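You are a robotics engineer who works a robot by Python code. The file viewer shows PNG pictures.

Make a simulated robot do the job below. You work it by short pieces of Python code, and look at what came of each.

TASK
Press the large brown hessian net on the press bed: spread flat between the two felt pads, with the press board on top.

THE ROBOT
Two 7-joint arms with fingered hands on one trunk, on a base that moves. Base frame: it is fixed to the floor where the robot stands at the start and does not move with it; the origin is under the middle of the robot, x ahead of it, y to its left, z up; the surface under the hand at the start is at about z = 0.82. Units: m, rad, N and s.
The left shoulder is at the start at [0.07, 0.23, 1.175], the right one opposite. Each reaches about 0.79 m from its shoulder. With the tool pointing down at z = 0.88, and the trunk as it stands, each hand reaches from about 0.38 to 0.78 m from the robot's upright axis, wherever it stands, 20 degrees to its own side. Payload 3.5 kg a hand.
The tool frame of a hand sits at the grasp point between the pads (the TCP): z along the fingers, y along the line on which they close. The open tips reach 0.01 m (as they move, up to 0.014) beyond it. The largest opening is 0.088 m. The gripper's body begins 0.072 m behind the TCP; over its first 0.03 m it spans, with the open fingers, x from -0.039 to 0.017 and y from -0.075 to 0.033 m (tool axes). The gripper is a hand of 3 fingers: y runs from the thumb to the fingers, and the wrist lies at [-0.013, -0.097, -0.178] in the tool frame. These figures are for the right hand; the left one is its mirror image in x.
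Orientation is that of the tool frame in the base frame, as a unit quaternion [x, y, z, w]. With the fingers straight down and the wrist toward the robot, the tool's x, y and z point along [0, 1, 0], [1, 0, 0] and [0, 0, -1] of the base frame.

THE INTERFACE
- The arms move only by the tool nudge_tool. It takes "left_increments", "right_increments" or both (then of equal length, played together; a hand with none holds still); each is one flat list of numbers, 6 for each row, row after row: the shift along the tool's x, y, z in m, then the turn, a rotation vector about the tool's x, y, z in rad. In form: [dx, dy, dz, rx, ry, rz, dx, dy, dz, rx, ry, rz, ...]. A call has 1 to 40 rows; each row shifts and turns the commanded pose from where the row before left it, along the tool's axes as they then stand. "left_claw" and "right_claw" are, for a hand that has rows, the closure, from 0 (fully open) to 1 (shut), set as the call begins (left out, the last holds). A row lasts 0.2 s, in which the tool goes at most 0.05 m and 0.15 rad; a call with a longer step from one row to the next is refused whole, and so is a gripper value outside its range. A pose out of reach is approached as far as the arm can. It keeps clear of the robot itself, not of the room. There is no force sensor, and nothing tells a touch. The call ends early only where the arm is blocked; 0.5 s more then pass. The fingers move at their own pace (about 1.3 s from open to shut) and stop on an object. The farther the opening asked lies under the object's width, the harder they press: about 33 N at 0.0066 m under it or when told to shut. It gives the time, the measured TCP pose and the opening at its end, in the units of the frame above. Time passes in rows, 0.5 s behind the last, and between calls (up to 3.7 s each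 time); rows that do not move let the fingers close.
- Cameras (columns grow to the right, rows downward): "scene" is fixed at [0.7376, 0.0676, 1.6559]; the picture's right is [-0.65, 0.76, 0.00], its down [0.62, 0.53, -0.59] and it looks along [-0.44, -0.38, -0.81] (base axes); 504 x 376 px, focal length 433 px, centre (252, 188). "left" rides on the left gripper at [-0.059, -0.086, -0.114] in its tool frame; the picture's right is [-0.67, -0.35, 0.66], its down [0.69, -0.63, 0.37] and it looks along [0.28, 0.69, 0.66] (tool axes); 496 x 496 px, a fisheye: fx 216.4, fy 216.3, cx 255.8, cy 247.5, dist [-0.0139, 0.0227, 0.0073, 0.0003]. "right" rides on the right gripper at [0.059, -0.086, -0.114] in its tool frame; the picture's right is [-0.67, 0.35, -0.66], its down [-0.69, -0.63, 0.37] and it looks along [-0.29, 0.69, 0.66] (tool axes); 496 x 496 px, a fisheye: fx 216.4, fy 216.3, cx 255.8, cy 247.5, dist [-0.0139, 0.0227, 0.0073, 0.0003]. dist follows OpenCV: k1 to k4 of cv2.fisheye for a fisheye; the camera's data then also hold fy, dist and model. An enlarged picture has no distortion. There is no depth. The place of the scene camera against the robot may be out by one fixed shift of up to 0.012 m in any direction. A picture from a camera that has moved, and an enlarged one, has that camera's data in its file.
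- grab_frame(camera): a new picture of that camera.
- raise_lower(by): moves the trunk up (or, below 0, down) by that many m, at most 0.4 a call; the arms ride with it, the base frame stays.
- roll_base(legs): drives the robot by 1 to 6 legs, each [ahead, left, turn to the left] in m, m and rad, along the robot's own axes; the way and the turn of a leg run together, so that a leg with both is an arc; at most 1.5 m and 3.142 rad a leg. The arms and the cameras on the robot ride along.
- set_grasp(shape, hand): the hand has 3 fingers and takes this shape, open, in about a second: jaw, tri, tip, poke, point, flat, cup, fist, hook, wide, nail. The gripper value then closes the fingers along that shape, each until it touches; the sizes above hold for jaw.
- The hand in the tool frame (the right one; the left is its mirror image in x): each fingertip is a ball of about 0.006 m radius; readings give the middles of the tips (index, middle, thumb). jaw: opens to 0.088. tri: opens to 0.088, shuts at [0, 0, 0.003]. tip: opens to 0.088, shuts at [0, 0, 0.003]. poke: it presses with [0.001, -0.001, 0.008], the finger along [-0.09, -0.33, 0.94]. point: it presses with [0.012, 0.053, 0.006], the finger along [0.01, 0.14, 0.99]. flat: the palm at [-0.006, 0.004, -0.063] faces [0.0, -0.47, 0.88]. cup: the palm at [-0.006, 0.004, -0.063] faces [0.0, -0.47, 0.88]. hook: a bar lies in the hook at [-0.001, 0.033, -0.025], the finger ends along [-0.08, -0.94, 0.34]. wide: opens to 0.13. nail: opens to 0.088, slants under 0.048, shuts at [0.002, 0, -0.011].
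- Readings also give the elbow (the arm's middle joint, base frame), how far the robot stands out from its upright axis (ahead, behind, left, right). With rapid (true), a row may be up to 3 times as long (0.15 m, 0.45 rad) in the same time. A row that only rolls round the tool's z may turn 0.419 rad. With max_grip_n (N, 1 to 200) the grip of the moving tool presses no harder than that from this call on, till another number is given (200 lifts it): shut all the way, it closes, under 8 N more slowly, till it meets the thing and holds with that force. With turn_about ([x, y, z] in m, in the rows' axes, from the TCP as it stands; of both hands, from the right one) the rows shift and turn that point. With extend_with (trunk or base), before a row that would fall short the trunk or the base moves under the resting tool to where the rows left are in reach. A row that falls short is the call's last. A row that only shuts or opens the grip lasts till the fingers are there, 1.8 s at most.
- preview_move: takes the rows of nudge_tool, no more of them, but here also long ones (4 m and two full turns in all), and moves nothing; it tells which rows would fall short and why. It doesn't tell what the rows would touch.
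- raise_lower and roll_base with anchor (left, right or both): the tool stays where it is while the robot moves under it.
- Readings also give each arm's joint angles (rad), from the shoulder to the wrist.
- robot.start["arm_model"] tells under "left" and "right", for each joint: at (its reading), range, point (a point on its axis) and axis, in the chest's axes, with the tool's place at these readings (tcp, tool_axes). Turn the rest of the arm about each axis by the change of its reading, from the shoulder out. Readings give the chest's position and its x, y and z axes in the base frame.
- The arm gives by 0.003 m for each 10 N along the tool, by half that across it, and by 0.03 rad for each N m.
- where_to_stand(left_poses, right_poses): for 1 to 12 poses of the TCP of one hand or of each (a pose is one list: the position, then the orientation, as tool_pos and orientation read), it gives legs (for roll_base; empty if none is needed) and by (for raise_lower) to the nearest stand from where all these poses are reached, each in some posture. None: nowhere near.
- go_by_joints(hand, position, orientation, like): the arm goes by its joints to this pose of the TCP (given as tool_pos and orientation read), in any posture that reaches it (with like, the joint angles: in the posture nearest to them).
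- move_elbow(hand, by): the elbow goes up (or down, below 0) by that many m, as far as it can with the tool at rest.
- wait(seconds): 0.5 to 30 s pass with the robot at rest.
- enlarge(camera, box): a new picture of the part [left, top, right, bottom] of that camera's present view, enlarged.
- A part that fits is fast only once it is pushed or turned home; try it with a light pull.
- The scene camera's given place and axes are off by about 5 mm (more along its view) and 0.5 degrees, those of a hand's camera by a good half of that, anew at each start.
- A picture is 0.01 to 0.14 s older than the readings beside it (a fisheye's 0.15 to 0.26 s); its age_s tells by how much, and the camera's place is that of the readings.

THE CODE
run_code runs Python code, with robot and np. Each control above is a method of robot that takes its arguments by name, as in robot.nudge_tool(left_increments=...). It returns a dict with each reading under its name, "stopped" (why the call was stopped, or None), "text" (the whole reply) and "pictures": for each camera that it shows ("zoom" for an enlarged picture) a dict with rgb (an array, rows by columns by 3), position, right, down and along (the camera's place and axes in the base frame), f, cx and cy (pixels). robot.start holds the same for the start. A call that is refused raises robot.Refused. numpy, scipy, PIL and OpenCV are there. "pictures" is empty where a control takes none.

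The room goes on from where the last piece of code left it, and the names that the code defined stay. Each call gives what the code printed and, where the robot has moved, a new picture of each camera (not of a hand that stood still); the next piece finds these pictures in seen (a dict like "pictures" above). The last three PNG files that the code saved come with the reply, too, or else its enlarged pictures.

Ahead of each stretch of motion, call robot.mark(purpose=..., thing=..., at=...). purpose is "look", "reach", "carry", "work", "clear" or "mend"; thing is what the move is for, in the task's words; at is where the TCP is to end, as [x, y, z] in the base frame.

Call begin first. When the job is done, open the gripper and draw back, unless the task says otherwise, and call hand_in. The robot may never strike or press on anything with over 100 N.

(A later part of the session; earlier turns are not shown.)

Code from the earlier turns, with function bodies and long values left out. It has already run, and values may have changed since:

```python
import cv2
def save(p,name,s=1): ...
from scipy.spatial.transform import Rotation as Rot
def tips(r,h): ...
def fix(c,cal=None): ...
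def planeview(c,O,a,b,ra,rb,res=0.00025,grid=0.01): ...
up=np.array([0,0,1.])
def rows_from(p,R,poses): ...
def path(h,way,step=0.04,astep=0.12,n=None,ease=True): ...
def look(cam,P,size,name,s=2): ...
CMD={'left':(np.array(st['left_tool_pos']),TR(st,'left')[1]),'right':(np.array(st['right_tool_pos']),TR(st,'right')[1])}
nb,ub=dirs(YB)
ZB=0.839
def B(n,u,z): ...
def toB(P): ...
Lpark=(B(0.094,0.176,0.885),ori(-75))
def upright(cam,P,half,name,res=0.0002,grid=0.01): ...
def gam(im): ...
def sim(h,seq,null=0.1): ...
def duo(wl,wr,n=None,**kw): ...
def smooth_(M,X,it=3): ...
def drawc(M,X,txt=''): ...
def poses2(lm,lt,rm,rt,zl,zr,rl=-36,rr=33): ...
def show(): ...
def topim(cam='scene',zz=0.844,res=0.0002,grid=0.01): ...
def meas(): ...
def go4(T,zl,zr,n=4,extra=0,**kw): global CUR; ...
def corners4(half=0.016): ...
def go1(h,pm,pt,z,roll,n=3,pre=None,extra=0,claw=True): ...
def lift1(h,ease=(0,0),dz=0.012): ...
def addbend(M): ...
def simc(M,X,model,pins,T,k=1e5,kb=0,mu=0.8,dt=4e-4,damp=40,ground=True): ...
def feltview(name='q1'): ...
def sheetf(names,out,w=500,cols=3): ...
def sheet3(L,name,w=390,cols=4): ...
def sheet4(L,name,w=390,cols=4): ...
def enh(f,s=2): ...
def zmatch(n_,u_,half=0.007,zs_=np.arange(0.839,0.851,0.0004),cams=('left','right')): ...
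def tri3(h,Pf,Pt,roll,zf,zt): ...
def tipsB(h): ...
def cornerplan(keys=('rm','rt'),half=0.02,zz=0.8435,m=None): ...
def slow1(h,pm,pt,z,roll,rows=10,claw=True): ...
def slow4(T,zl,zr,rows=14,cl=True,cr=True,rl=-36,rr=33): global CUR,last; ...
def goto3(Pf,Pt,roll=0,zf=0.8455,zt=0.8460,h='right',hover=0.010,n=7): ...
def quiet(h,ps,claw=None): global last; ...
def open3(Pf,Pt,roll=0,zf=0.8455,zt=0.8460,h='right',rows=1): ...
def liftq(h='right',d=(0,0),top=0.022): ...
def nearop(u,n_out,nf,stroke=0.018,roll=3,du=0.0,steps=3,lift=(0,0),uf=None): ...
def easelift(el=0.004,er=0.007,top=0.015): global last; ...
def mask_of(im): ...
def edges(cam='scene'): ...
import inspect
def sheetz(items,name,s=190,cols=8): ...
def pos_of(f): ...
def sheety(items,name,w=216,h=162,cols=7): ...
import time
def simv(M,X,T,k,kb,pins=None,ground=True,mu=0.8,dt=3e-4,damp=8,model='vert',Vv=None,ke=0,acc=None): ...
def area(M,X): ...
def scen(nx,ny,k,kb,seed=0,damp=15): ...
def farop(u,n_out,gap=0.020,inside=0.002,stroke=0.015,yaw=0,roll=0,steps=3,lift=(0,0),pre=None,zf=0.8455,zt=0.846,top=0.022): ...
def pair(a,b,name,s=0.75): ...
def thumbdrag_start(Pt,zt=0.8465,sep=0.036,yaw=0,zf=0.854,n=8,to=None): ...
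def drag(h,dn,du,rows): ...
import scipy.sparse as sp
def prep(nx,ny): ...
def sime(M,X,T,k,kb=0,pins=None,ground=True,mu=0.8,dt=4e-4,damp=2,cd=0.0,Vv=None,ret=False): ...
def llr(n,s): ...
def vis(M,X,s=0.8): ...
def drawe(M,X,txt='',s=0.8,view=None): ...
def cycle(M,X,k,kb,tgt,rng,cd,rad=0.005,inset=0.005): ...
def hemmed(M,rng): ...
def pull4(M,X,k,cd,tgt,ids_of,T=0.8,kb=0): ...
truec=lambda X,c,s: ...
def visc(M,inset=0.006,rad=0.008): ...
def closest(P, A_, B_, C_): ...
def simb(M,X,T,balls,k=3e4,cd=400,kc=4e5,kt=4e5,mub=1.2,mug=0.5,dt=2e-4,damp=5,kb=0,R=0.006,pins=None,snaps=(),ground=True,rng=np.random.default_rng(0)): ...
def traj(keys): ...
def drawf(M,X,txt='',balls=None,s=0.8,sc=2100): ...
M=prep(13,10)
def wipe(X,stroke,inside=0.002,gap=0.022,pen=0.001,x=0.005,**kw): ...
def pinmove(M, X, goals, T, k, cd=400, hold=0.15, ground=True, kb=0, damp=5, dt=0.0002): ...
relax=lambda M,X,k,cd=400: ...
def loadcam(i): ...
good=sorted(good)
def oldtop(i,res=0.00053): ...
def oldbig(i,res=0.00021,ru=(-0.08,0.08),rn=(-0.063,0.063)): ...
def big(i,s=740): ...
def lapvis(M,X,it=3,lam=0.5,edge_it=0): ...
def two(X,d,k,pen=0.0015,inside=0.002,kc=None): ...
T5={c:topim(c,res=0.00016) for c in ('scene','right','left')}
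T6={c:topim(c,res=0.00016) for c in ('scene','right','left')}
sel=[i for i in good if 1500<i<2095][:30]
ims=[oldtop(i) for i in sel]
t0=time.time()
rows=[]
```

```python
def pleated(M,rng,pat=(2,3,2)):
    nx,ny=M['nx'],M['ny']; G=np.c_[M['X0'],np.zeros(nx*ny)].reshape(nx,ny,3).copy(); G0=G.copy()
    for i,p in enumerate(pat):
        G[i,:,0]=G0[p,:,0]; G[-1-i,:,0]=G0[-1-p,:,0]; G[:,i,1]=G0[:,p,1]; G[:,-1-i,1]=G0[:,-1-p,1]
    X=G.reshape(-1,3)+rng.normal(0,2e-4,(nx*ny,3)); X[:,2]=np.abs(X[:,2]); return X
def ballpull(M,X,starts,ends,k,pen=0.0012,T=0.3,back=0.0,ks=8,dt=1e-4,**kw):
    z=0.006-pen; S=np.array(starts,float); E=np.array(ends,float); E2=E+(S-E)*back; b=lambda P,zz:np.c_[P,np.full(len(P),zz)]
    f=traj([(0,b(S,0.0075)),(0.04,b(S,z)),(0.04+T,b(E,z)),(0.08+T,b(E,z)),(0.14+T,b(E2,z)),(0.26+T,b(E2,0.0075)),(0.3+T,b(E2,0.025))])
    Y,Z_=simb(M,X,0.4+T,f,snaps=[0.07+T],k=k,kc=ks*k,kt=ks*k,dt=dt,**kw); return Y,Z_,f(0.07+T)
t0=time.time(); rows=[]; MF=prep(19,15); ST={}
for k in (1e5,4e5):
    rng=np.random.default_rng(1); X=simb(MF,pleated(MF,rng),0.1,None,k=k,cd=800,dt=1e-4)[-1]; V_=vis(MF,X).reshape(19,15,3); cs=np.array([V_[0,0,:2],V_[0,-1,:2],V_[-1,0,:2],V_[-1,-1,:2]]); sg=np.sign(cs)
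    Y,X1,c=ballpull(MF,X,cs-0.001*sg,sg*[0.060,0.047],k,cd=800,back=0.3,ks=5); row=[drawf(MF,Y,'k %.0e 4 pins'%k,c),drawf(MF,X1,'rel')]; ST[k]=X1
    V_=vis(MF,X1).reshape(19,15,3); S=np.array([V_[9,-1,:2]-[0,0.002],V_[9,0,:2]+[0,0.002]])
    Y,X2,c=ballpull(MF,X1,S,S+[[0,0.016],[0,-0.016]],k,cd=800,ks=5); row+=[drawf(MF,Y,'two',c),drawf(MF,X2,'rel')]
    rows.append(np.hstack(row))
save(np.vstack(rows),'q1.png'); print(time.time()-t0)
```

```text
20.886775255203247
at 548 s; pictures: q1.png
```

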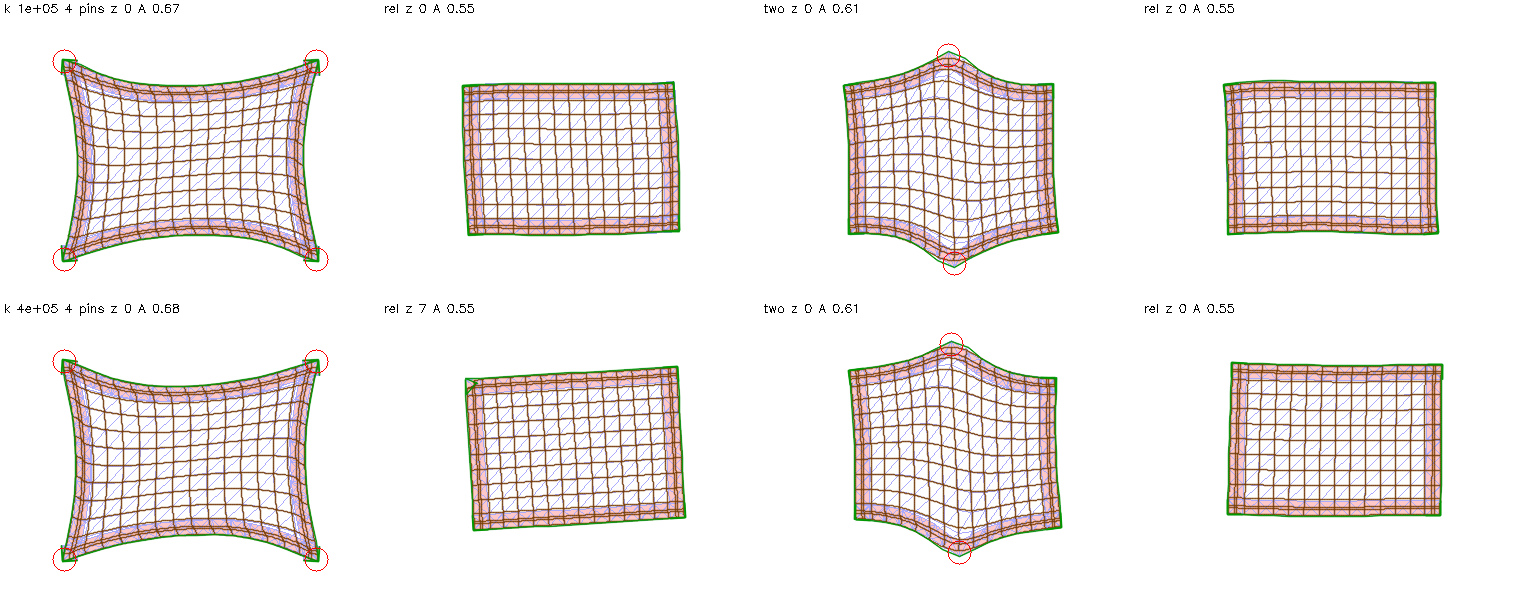

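```python
def stvk_prep(M):
    T=M['Tr']; X0=M['X0']; Dm=np.stack([X0[T[:,1]]-X0[T[:,0]],X0[T[:,2]]-X0[T[:,0]]],2); Di=np.linalg.inv(Dm); n=len(X0); m=len(T); r=np.repeat(np.arange(m),3)
    for j,nm in enumerate(('Gu','Gv')):
        w=np.c_[-Di[:,0,j]-Di[:,1,j],Di[:,0,j],Di[:,1,j]]; M[nm]=sp.csr_matrix((w.ravel(),(r,T.ravel())),shape=(m,n)); M[nm+'T']=M[nm].T.tocsr()
def stvk(M,X,Vv,k,nu,tau):
    a=M['Gu']@X; b=M['Gv']@X; da=M['Gu']@Vv; db=M['Gv']@Vv
    e1=((a*a).sum(1)-1)/2+tau*(a*da).sum(1); e2=((b*b).sum(1)-1)/2+tau*(b*db).sum(1); e3=((a*b).sum(1)+tau*((a*db).sum(1)+(b*da).sum(1)))/2
    c=k*M['L']**2/2/(1-nu*nu); s1=(c*(e1+nu*e2))[:,None]; s2=(c*(e2+nu*e1))[:,None]; s3=(c*(1-nu)*e3)[:,None]
    return -(M['GuT']@(s1*a+s3*b)+M['GvT']@(s3*a+s2*b))
src=inspect.getsource(simb).replace("def simb(","def simb(").replace("ground=True,rng","ground=True,nu=None,tau=0.002,rng").replace("        if kb: F-=kb*(M['Qs']@X)","        if nu is not None: F=stvk(M,X,Vv,k,nu,tau)+g-damp*Vv\n        if kb: F-=kb*(M['Qs']@X)")
simb_src=src; exec(src)
t0=time.time(); rows=[]
for M_,pat,k,nu in ((M,(2,),5e4,0.45),(MF,(2,3,2),5e4,0.45),(MF,(2,3,2),5e4,0.8)):
    stvk_prep(M_); nx,ny=M_['nx'],M_['ny']; kw=dict(nu=nu,tau=0.002,ks=10,damp=40)
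    rng=np.random.default_rng(1); X=simb(M_,pleated(M_,rng,pat),0.05,None,k=k,nu=nu,dt=1e-4)[-1]; V_=vis(M_,X).reshape(nx,ny,3); cs=np.array([V_[0,0,:2],V_[0,-1,:2],V_[-1,0,:2],V_[-1,-1,:2]]); sg=np.sign(cs)
    Y,X1,c=ballpull(M_,X,cs-0.001*sg,sg*[0.060,0.047],k,back=0.3,**kw); row=[drawf(M_,Y,'%d nu %.2f 4 pins'%(nx,nu),c),drawf(M_,X1,'rel')]
    V_=vis(M_,X1).reshape(nx,ny,3); S=np.array([V_[nx//2,-1,:2]-[0,0.001],V_[nx//2,0,:2]+[0,0.001]])
    Y,X2,c=ballpull(M_,X1,S,S+[[0,0.016],[0,-0.016]],k,**kw); row+=[drawf(M_,Y,'two',c),drawf(M_,X2,'rel')]
    rows.append(np.hstack(row))
save(np.vstack(rows),'q1.png'); print(time.time()-t0)
```

```text
52.41718077659607
at 548 s; pictures: q1.png
```

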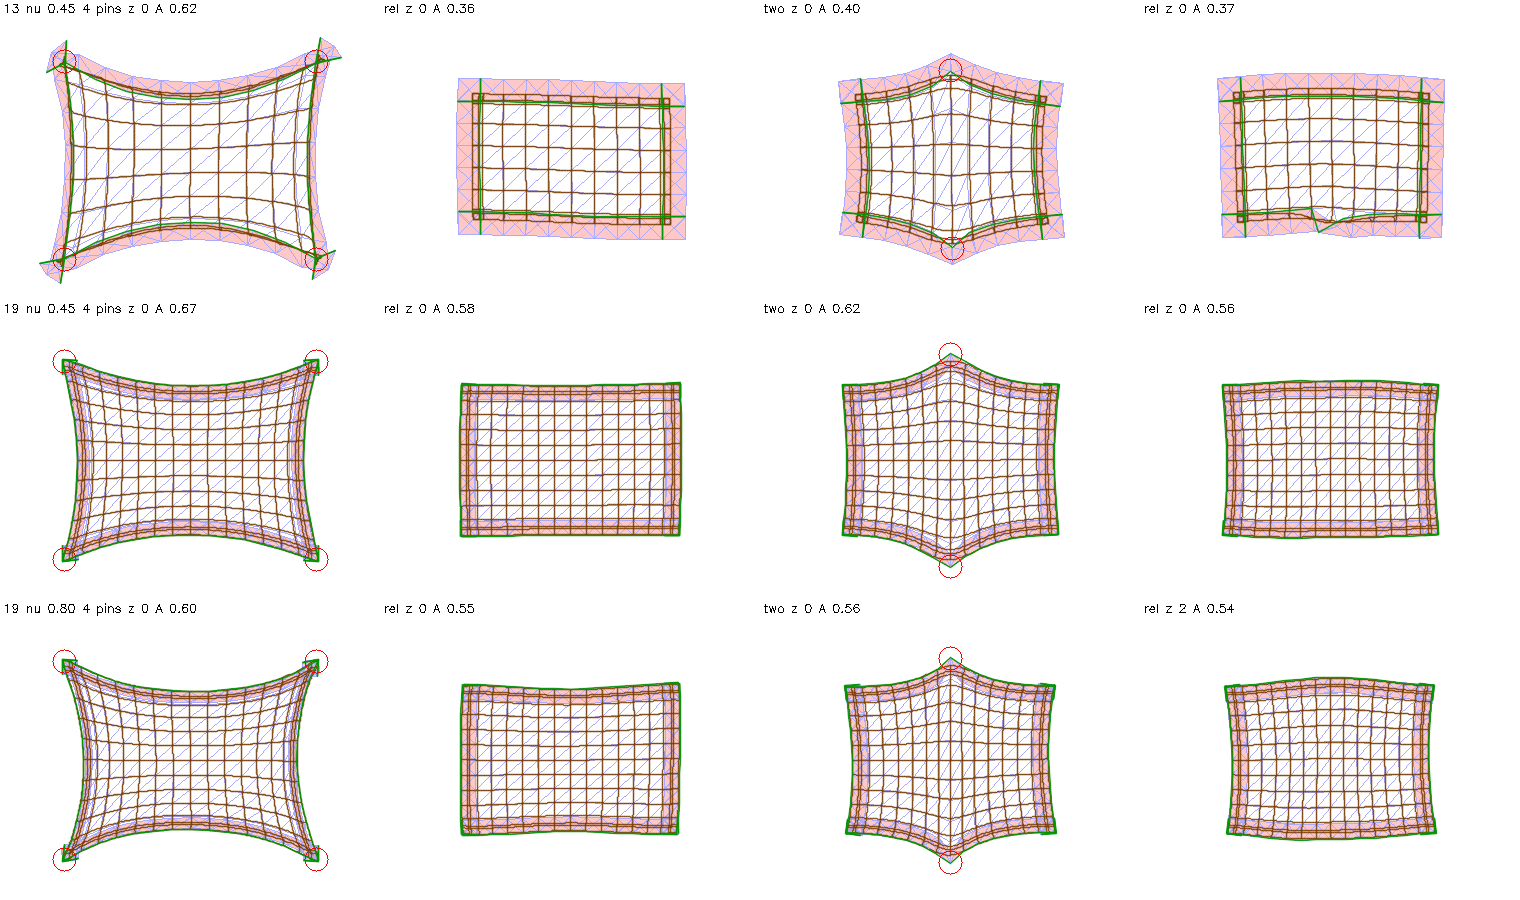

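```python
def tails(M,pat,k,seed=1,a=0.062,b=0.049):
    nx,ny=M['nx'],M['ny']; rng=np.random.default_rng(seed); X=pleated(M,rng,pat); c=[0,ny-1,(nx-1)*ny,nx*ny-1]
    g={i:np.r_[np.sign(M['X0'][i])*[a,b],0] for i in c}; g2={i:p*0.9 for i,p in g.items()}
    X=pinmove(M,X,[g,g2],0.4,5e4,hold=0.02); return simb(M,X,0.15,None,k=k,cd=400)[-1]
def hang(M,X,k,rad,span=0.128,T=0.9,stretch=0.0):
    nx,ny=M['nx'],M['ny']; gs=[{},{},{},{}]; cnt=[]
    for c in (ny-1,nx*ny-1):
        sg=np.sign(M['X0'][c]); q=X[c,:2]-0.002*sg; ids=[i for i in range(nx*ny) if np.linalg.norm(X[i,:2]-q)<rad or i==c]; cnt.append(len(ids))
        for i in ids:
            o=X[i,:2]-X[c,:2]
            for g,(a_,y,z,w) in zip(gs,[(abs(X[c,0]),0.04,0.02,0.5),((span+stretch)/2,0.0,0.07,1),((span+stretch)/2,-0.02,0.13,1),(span/2,-0.02,0.13,1)]):
                g[i]=[sg[0]*a_+o[0],y+o[1]*np.cos(w*np.pi/2),z+o[1]*np.sin(w*np.pi/2)]
    Y=pinmove(M,X,gs,T,k,hold=0.35,damp=8); return Y,cnt
t0=time.time(); ims=[]; M17=prep(17,13)
for M_,pat in ((M,(2,)),(M17,(2,)),(MF,(2,3,2))):
    k=4e5; X=tails(M_,pat,k); row=[drawf(M_,X,'start %d'%M_['nx'])]
    for rad in (0.001,0.007,0.012):
        Y,cnt=hang(M_,X,k,rad,span=0.128-rad*0.8,stretch=0.008); row.append(drawf(M_,(Y-[0,0,0.075])[:,[0,2,1]],'rad %.0f %s'%(rad*1e3,cnt)))
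    ims.append(np.hstack(row))
save(np.vstack(ims),'q1.png'); print(time.time()-t0)
```

```text
22.478265523910522
at 548 s; pictures: q1.png
```

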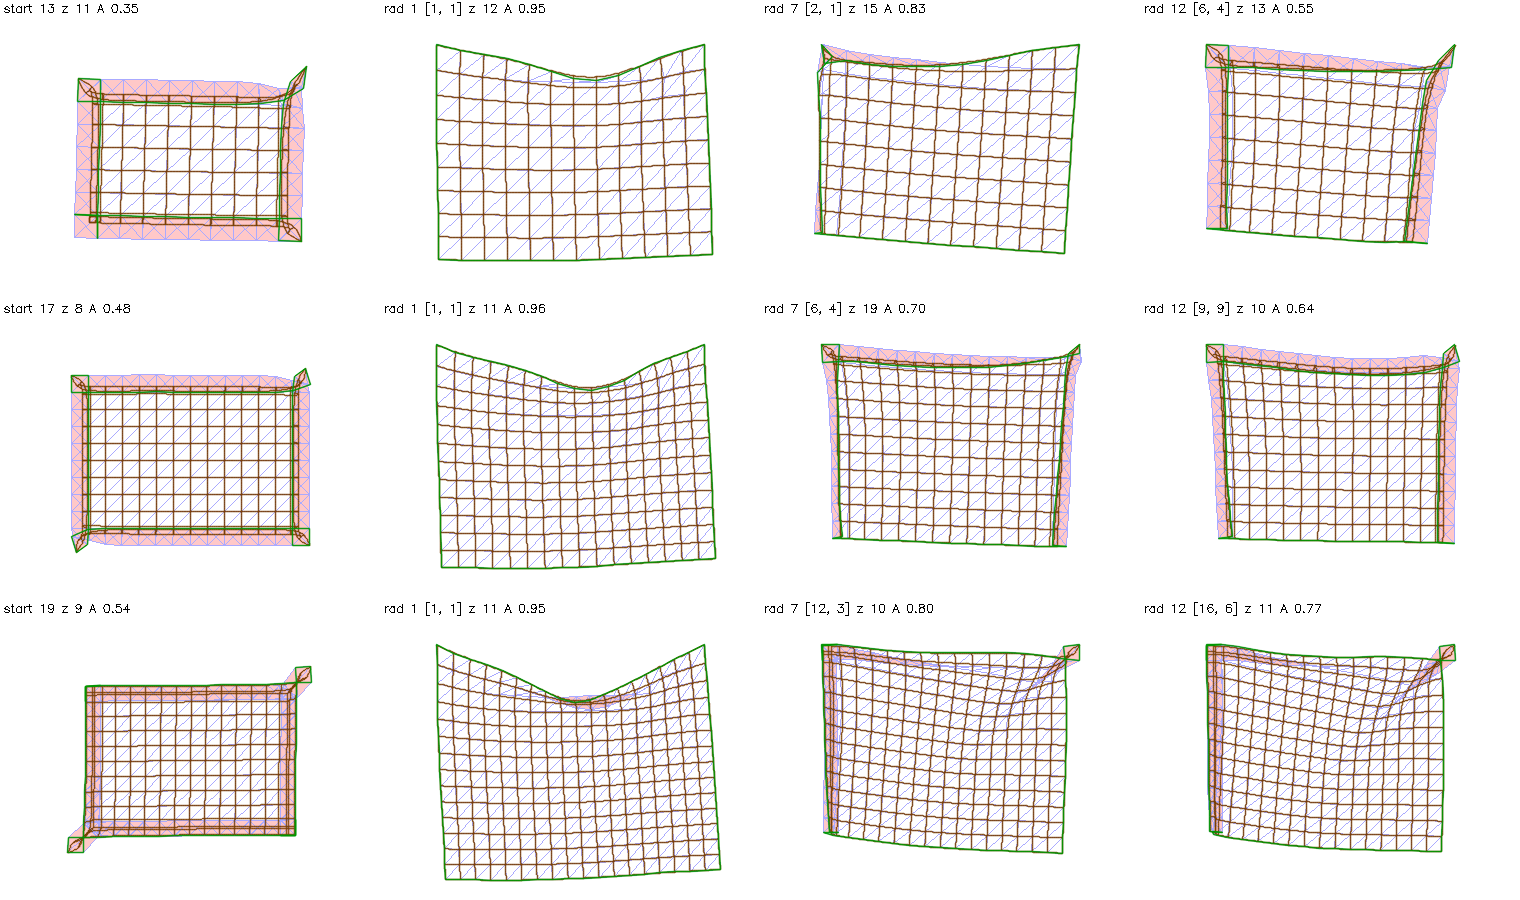

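```python
t0=time.time(); ims=[]
for M_,pat in ((M,(2,)),(MF,(2,3,2))):
    k=4e5; X=tails(M_,pat,k); nx,ny=M_['nx'],M_['ny']; c=nx*ny-1; ids=[i for i in range(nx*ny) if np.linalg.norm(X[i,:2]-X[c,:2])<0.012]
    Rr=Rot.from_rotvec(np.array([1,-1,0])/1.414*np.pi/2).as_matrix()
    gs=[{i:np.array([0.02,0.02,z])+(Rot.from_rotvec(np.array([1,-1,0])/1.414*np.pi/2*w).as_matrix())@(X[i]-X[c]) for i in ids} for z,w in ((0.08,0.7),(0.19,1))]
    Y=pinmove(M_,X,gs,0.9,k,hold=0.5,damp=8)-[0.02,0.02,0.125]; Q=Rot.from_euler('z',45,degrees=True).as_matrix(); Y=Y@Q.T
    ims+=[drawf(M_,Y[:,[0,2,1]],'front',sc=1600),drawf(M_,Y[:,[1,2,0]],'side',sc=1600)]
top_=np.hstack(ims)
save(np.vstack([top_[:,:1500],np.hstack([big(i,500) for i in (316,320,327)]),np.hstack([big(i,500) for i in (360,362,364)])]),'q1.png'); print(time.time()-t0)
```

```text
8.429896831512451
at 548 s; pictures: q1.png
```

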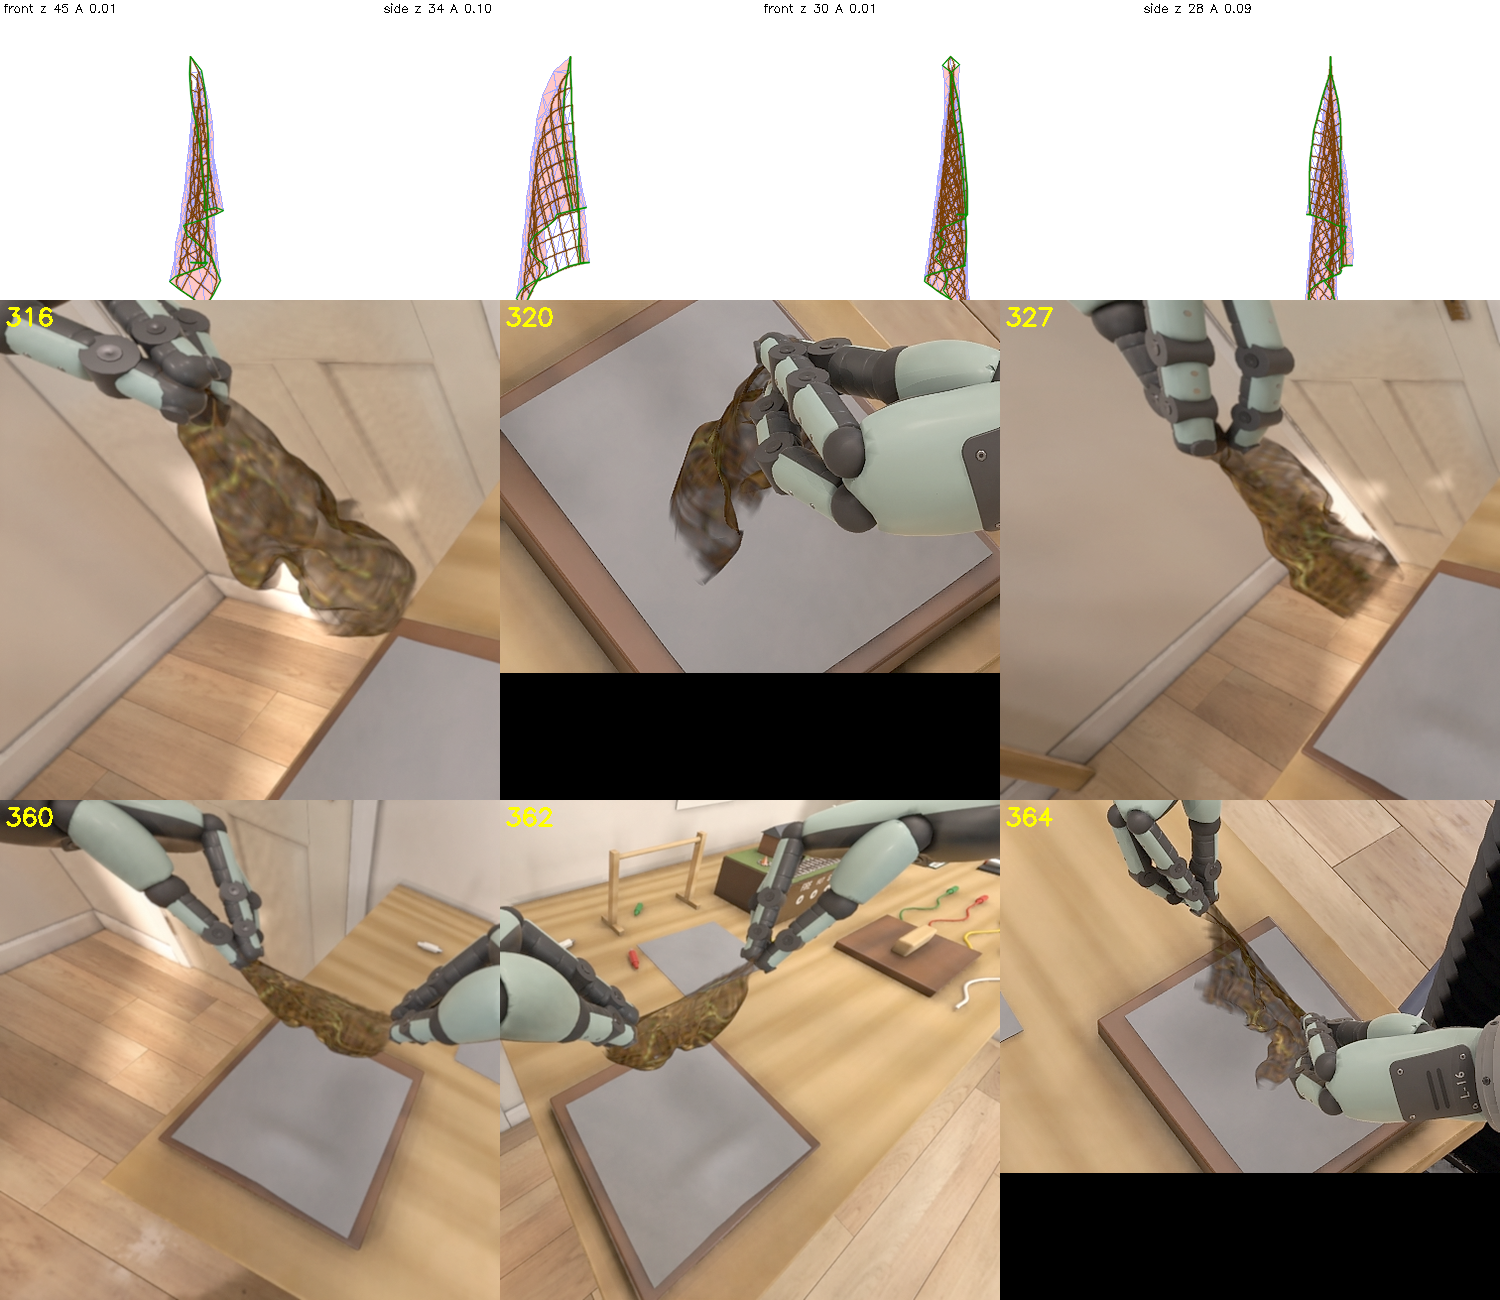

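```python
def vert_prep(M):
    M['Du']=sp.csr_matrix(M['Dx']); M['Dv']=sp.csr_matrix(M['Dy']); M['DuT']=M['Du'].T.tocsr(); M['DvT']=M['Dv'].T.tocsr()
def vertf(M,X,Vv,k,tau):
    a=M['Du']@X; b=M['Dv']@X; da=M['Du']@Vv; db=M['Dv']@Vv; aa=(a*a).sum(1); bb=(b*b).sum(1); ab=(a*b).sum(1)
    g2a=2*(bb[:,None]*a-ab[:,None]*b); g2b=2*(aa[:,None]*b-ab[:,None]*a)
    c1=aa+bb-2+tau*2*((a*da).sum(1)+(b*db).sum(1)); c2=aa*bb-ab*ab-1+tau*((g2a*da).sum(1)+(g2b*db).sum(1))
    return -k*M['L']**2/8*(M['DuT']@(2*c1[:,None]*a+c2[:,None]*g2a)+M['DvT']@(2*c1[:,None]*b+c2[:,None]*g2b))
src=simb_src.replace("F=stvk(M,X,Vv,k,nu,tau)+g","F=(stvk(M,X,Vv,k,nu,tau) if nu>=0 else vertf(M,X,Vv,k,tau))+g").replace("d=M['D']@X; l=np.sqrt((d*d).sum(1))+1e-9; e=d/l[:,None]; f=k*(l-M['l0'])+cd*((M['D']@Vv)*e).sum(1)\n        F=-(M['DT']@(f[:,None]*e))+g-damp*Vv","\n        if nu is None:\n            d=M['D']@X; l=np.sqrt((d*d).sum(1))+1e-9; e=d/l[:,None]; f=k*(l-M['l0'])+cd*((M['D']@Vv)*e).sum(1); F=-(M['DT']@(f[:,None]*e))+g-damp*Vv")
exec(src)
def pinmove(M,X,goals,T,k,hold=0.15,**kw):
    ids=list(goals[0]); keys=[(0,[X[i] for i in ids])]+[(T*(j+1)/len(goals),[g[i] for i in ids]) for j,g in enumerate(goals)]; f=traj(keys)
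    return simb(M,X,T+hold,None,k=k,pins=lambda t:dict(zip(ids,f(t))),**kw)[-1]
t0=time.time(); rows=[]
for nx,ny,k,kb in ((14,11,5e5,0),(14,11,5e5,300),(18,14,5e5,100)):
    M2=prep(nx,ny); vert_prep(M2); kw=dict(nu=-1,tau=0.0006,kb=kb,damp=15,dt=2e-4); rng=np.random.default_rng(3)
    X=np.c_[M2['X0'],np.zeros(nx*ny)]; X[:,:2]*=0.45; X+=rng.normal(0,0.004,X.shape); X[:,2]=np.abs(X[:,2])
    X=simb(M2,X,0.3,None,k=k,**dict(kw,damp=200))[-1]; c=[0,ny-1,(nx-1)*ny,nx*ny-1]
    Y=pinmove(M2,X,[{c[3]:[0.02,0.02,0.16]}],0.5,k,hold=0.4,**kw); row=[drawf(M2,(Y-[0.02,0.02,0.1])[:,[0,2,1]],'hang %d kb %d'%(nx,kb),sc=1800)]
    Y=pinmove(M2,X,[{i:np.r_[np.sign(M2['X0'][i])*[0.06,0.047],0] for i in c}],0.5,k,**kw); row.append(drawf(M2,Y,'pull'))
    Y=pinmove(M2,Y,[{i:np.r_[np.sign(M2['X0'][i])*[0.075,0.06],0] for i in c}],0.4,k,**kw); row.append(drawf(M2,Y,'pull 150'))
    row.append(drawf(M2,simb(M2,Y,0.3,None,k=k,**dict(kw,damp=60))[-1],'rel')); rows.append(np.hstack(row))
save(np.vstack(rows),'q1.png'); print(time.time()-t0)
```

```text
21.151689291000366
at 548 s; pictures: q1.png
```

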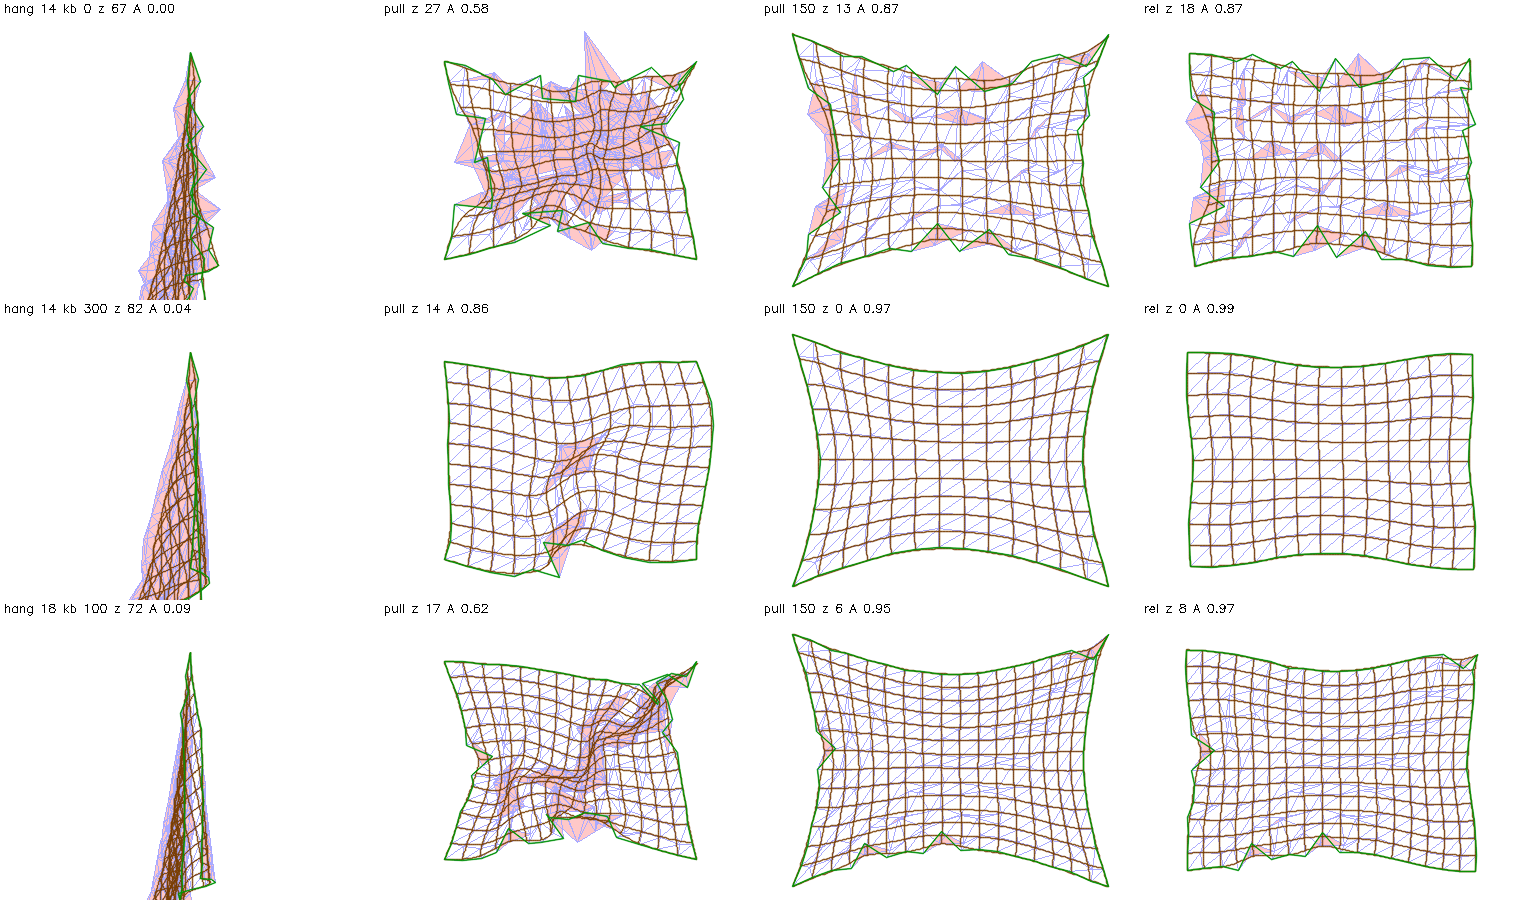

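```python
robot.mark(purpose='clear',thing='large brown hessian net',at=[float(v) for v in Lpark[0]])
open3((0.053,-0.019),(-0.024,-0.019),0,0.8475,0.8475)
p,R_=CMD['left']; q,Q=CMD['right']
pl=[(p+z*up,R_) for z in (0.001,0.003,0.007,0.014)]; pr=[(q+z*up,Q) for z in (0.001,0.003,0.007,0.014)]
sv=dict(CMD); CMD['left']=pl[-1]; CMD['right']=pr[-1]
a,b=duo([(p+0.035*up+0.03*ub,R_),Lpark],[(q+0.03*up-0.02*ub,Q),(q+0.035*up-0.035*ub+0.01*nb,Q)]); CMD.update(sv)
A_=dict(left_increments=rows_from(*CMD['left'],pl+a),right_increments=rows_from(*CMD['right'],pr+b)); t=robot.preview_move(**A_)['text']; print(len(a),t[:300])
if t.startswith('every row'):
    last=robot.nudge_tool(**A_); CMD['left']=a[-1]; CMD['right']=b[-1]; print(last['stopped'])
    T7={c:topim(c,res=0.00016) for c in ('scene','right')}; pair(T7['right'],T7['scene'],'q1.png')
```

```text
None [(0.0608, -0.0075, 0.8468), (0.0577, -0.0231, 0.8476), (-0.0238, -0.0154, 0.8471)]
dist [0.095 0.118 0.134 0.15  0.165 0.179 0.193 0.205 0.217 0.228 0.236 0.239]
every row is in reach
12 every row is in reach
left fingertips at the last pose, as now bent (base frame): [[0.512, -0.029, 0.881], [0.526, -0.024, 0.881], [0.496, 0.052, 0.882]]
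right fingertips at the last pose, as now bent (base frame): [[0.428, -0.195, 0.879], [0.421, -0.209, 0.88], [0.344, -0.181, 0.879]]
None
at 553 s; pictures: scene, right, left, q1.png
```

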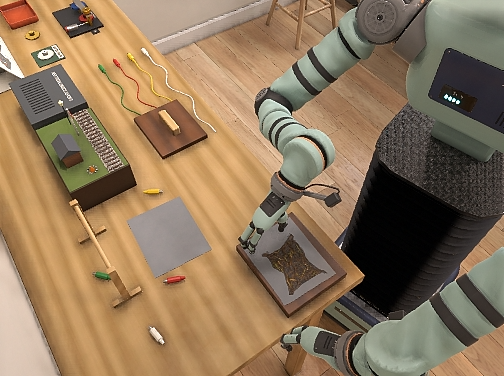

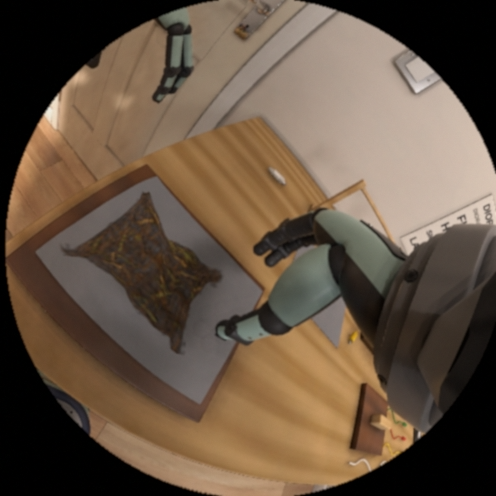

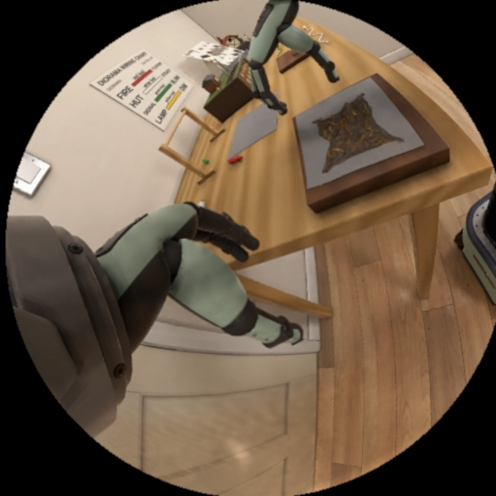

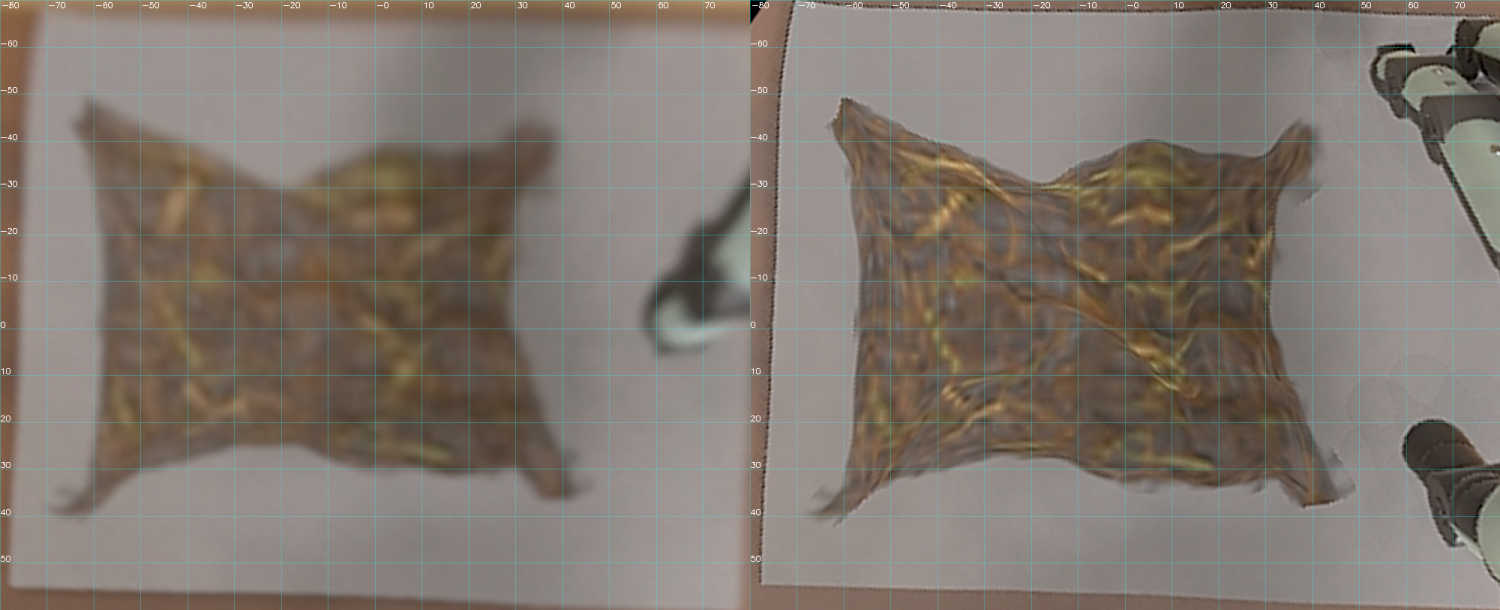

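```python
z=look('scene',B(0,0.01,0.844),0.125,None); print(z['f']); save(cv2.resize(gam(z['rgb']),None,fx=2.6,fy=2.6,interpolation=cv2.INTER_CUBIC),'q1.png')
im=upright('left',B(0,0.01,0.844),0.075,'q2',res=0.00015)
def netmask(cam='scene'):
    z=look(cam,B(0,0,ZB),0.21 if cam=='scene' else 0.24,None); res=0.00025
    im=planeview(fix(z),B(0,0,0.8435),-ub,-nb,(-0.085,0.085),(-0.064,0.058),res=res,grid=0); m=mask_of(im).astype(np.uint8)
    m=cv2.morphologyEx(m,cv2.MORPH_CLOSE,np.ones((7,7),np.uint8)); m=cv2.morphologyEx(m,cv2.MORPH_OPEN,np.ones((5,5),np.uint8))
    cs,_=cv2.findContours(m,cv2.RETR_EXTERNAL,cv2.CHAIN_APPROX_NONE); c=max(cs,key=lambda c:cv2.contourArea(c) if cv2.pointPolygonTest(c,(340,256),False)>0 else 0)
    P=np.c_[0.064-c[:,0,1]*res,0.085-c[:,0,0]*res]; return P,cv2.contourArea(c)*res*res*1e6,cv2.contourArea(cv2.convexHull(c))*res*res*1e6
P,a,hh=netmask(); print('area',a,'hull',hh,P.min(0),P.max(0))
```

```text
2716.1
area 9736.531250000002 hull 14137.687500000002 [-0.0577 -0.0452] [0.064 0.085]
at 553 s; pictures: q1.png, q2.png
```

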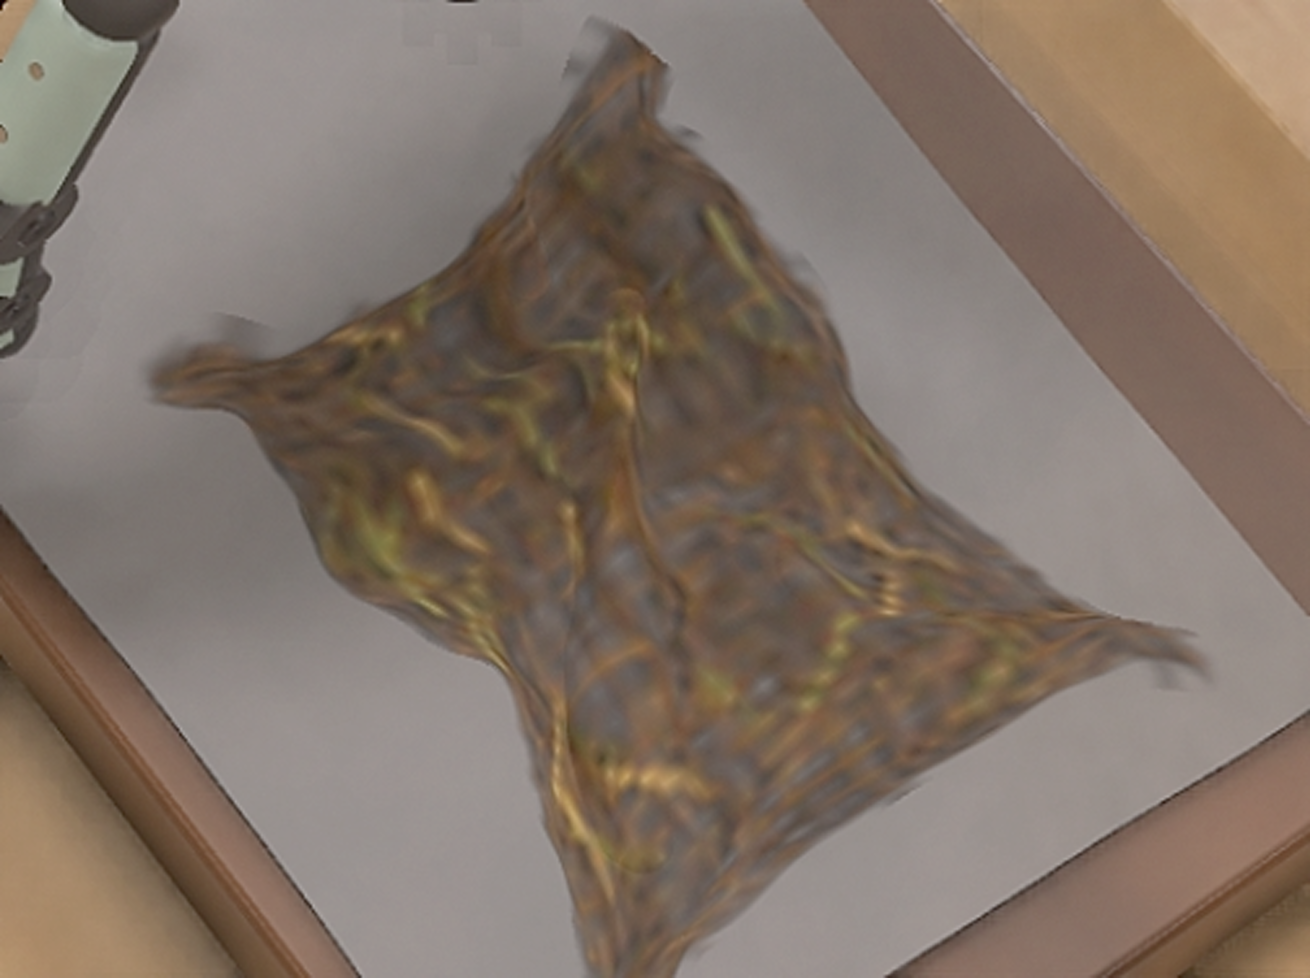

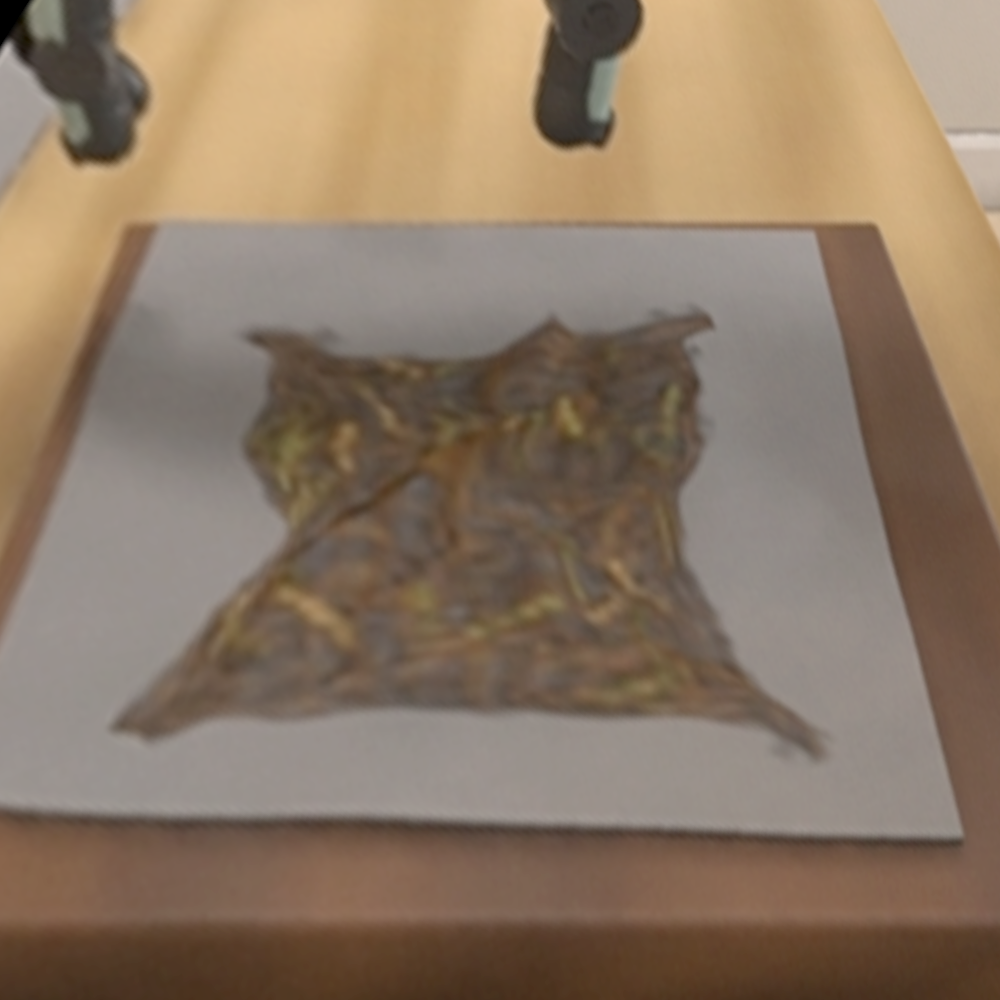

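```python
def netmask(cam='scene',draw=False):
    z=look(cam,B(0,0,ZB),0.21 if cam=='scene' else 0.24,None); res=0.00025
    im=planeview(fix(z),B(0,0,0.8435),-ub,-nb,(-0.073,0.080),(-0.064,0.054),res=res,grid=0); f=cv2.GaussianBlur(im.astype(np.float32),(0,0),2.5)
    s=(f[...,0]-f[...,2])/(f.sum(2)+1); s0=np.median(np.r_[s[8:20,100:500].ravel(),s[-14:-4,100:500].ravel()]); m=((s>s0+0.022)&(f[...,0]>f[...,1])).astype(np.uint8)
    m=cv2.morphologyEx(m,cv2.MORPH_CLOSE,np.ones((9,9),np.uint8)); m=cv2.morphologyEx(m,cv2.MORPH_OPEN,np.ones((5,5),np.uint8))
    cs,_=cv2.findContours(m,cv2.RETR_EXTERNAL,cv2.CHAIN_APPROX_NONE); c=max(cs,key=cv2.contourArea)
    P=np.c_[0.064-c[:,0,1]*res,0.073-c[:,0,0]*res]; return P,round(cv2.contourArea(c)*res*res*1e6),round(cv2.contourArea(cv2.convexHull(c))*res*res*1e6)
def overlay(im,P,res=0.00016,col=(255,0,0)):
    im=im.copy(); cv2.polylines(im,[np.round(np.c_[(0.08-P[:,1])/res,(0.07-P[:,0])/res]).astype(np.int32)],True,col,1); return im
for cam in ('scene','right'):
    P,a,hh=netmask(cam); print(cam,'area',a,'hull',hh,P.min(0),P.max(0)); T7[cam+'o']=overlay(T7[cam],P)
P7=netmask('scene')[0]
pair(T7['righto'],T7['sceneo'],'q1.png')
print(last['right_joint angles'])
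for yaw in (45,70,90,-30,-45):
    d=np.array([np.cos(np.radians(yaw)),np.sin(np.radians(yaw))]); Pf=np.array([0,0.05 if yaw>0 else -0.02]); P2,R2,c2,_=tri3('right',Pf,Pf-0.025*d,0,0.8455,0.846)
    ps=path('right',[(P2+0.02*up,R2),(P2,R2)]); print(yaw,len(ps),robot.preview_move(right_increments=rows_from(*CMD['right'],ps))['text'][:120].replace('\n',' '))
    sim('right',[('y%d'%yaw,P2,R2)])
```

```text
scene area 6685 hull 9282 [-0.0415 -0.0453] [0.049  0.0665]
right area 6594 hull 9183 [-0.041  -0.0425] [0.0485 0.069 ]
[0.634, 0.613, -0.468, 2.094, 1.07, -2.224, 1.768]
45 10 every row is in reach right fingertips at the last pose, as now bent (base frame): [[0.403, -0.064, 0.842], [0.412, -0.0
  right y45     [ 0.72  0.65 -0.65  1.96  1.15 -1.57  0.87] m 0.41 err 0.0 elb [ 0.14 -0.38  0.95] wr [ 0.31 -0.16  1.03]
70 13 every row is in reach right fingertips at the last pose, as now bent (base frame): [[0.393, -0.058, 0.842], [0.406, -0.0
  right y70     [ 0.77  0.7  -0.63  1.83  1.46 -1.44  0.27] m 0.41 err 0.0 elb [ 0.15 -0.39  0.97] wr [ 0.34 -0.18  1.03]
90 16 every row is in reach right fingertips at the last pose, as now bent (base frame): [[0.384, -0.057, 0.842], [0.398, -0.0
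  right y90     [ 0.83  0.69 -0.63  1.67  1.75 -1.51 -0.16] m 0.41 err 0.0 elb [ 0.17 -0.38  0.98] wr [ 0.38 -0.19  1.03]
-30 6 every row is in reach right fingertips at the last pose, as now bent (base frame): [[0.393, -0.163, 0.843], [0.383, -0.1
  right y-30    [ 0.55  0.18 -0.45  1.97  0.91 -2.75  2.3 ] m 0.11 err 0.0 elb [ 0.1  -0.26  0.88] wr [ 0.28 -0.1   1.03]
-45 9 every row is in reach right fingertips at the last pose, as now bent (base frame): [[0.389, -0.169, 0.843], [0.377, -0.1
  right y-45    [ 0.54 -0.05 -0.32  1.86  0.67 -2.83  2.37] m 0.03 err 0.0 elb [ 0.09 -0.2   0.88] wr [ 0.3  -0.08  1.03]
at 553 s; pictures: scene, q1.png
```

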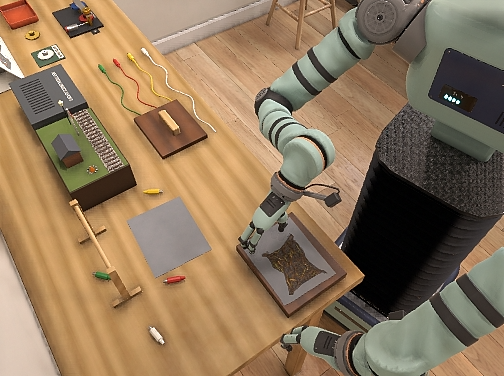

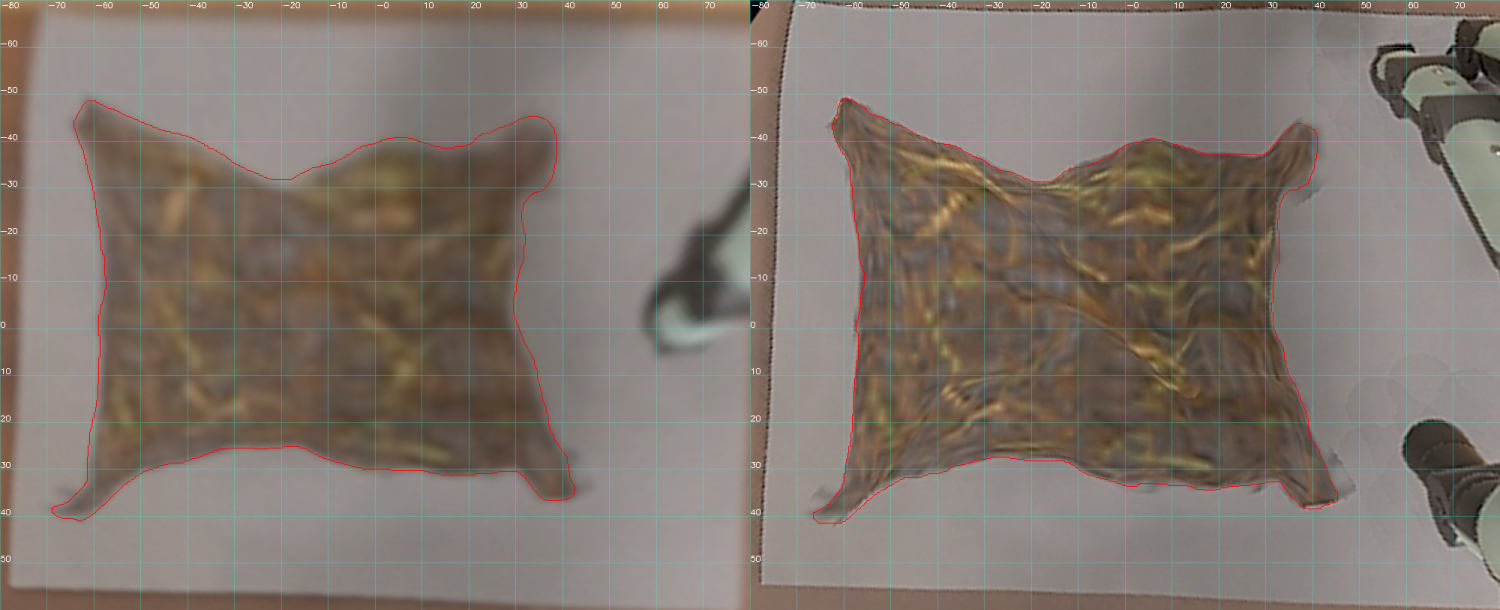

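```python
print([k for k in last.keys()])
p,R_=CMD['right']; pm=np.array(last['right_tool_pos']); Rm=Rot.from_quat(last['right_orientation']).as_matrix()
print('cmd',toB(p),'meas',toB(pm),'drot',np.degrees(Rot.from_matrix(R_.T@Rm).as_rotvec()))
print([np.round(Rm.T@(t-pm),4) for t in tips(last,'right')])
```

```text
['stopped', 'text', 'time', 'left_tool_pos', 'left_orientation', 'left_gripper_width', 'left_shape', 'left_fingertips', 'left_joint angles', 'left_elbow', 'right_tool_pos', 'right_orientation', 'right_gripper_width', 'right_shape', 'right_fingertips', 'right_joint angles', 'right_elbow', "left joints allow a turn about the tool's z of", "right joints allow a turn about the tool's z of", 'trunk travel left (down, up)', 'robot x, y, heading', 'stands out', 'chest position', 'chest axes', 'pictures']
cmd [ 0.0247 -0.053   0.8847] meas [ 0.0258 -0.0493  0.8812] drot [ 0.2432 -0.2644 -0.2001]
[array([0.0048, 0.0379, 0.0033]), array([-0.0105,  0.0382,  0.0032]), array([ 0.0003, -0.0397,  0.0026])]
at 553 s; pictures: none, as the robot has not moved
```

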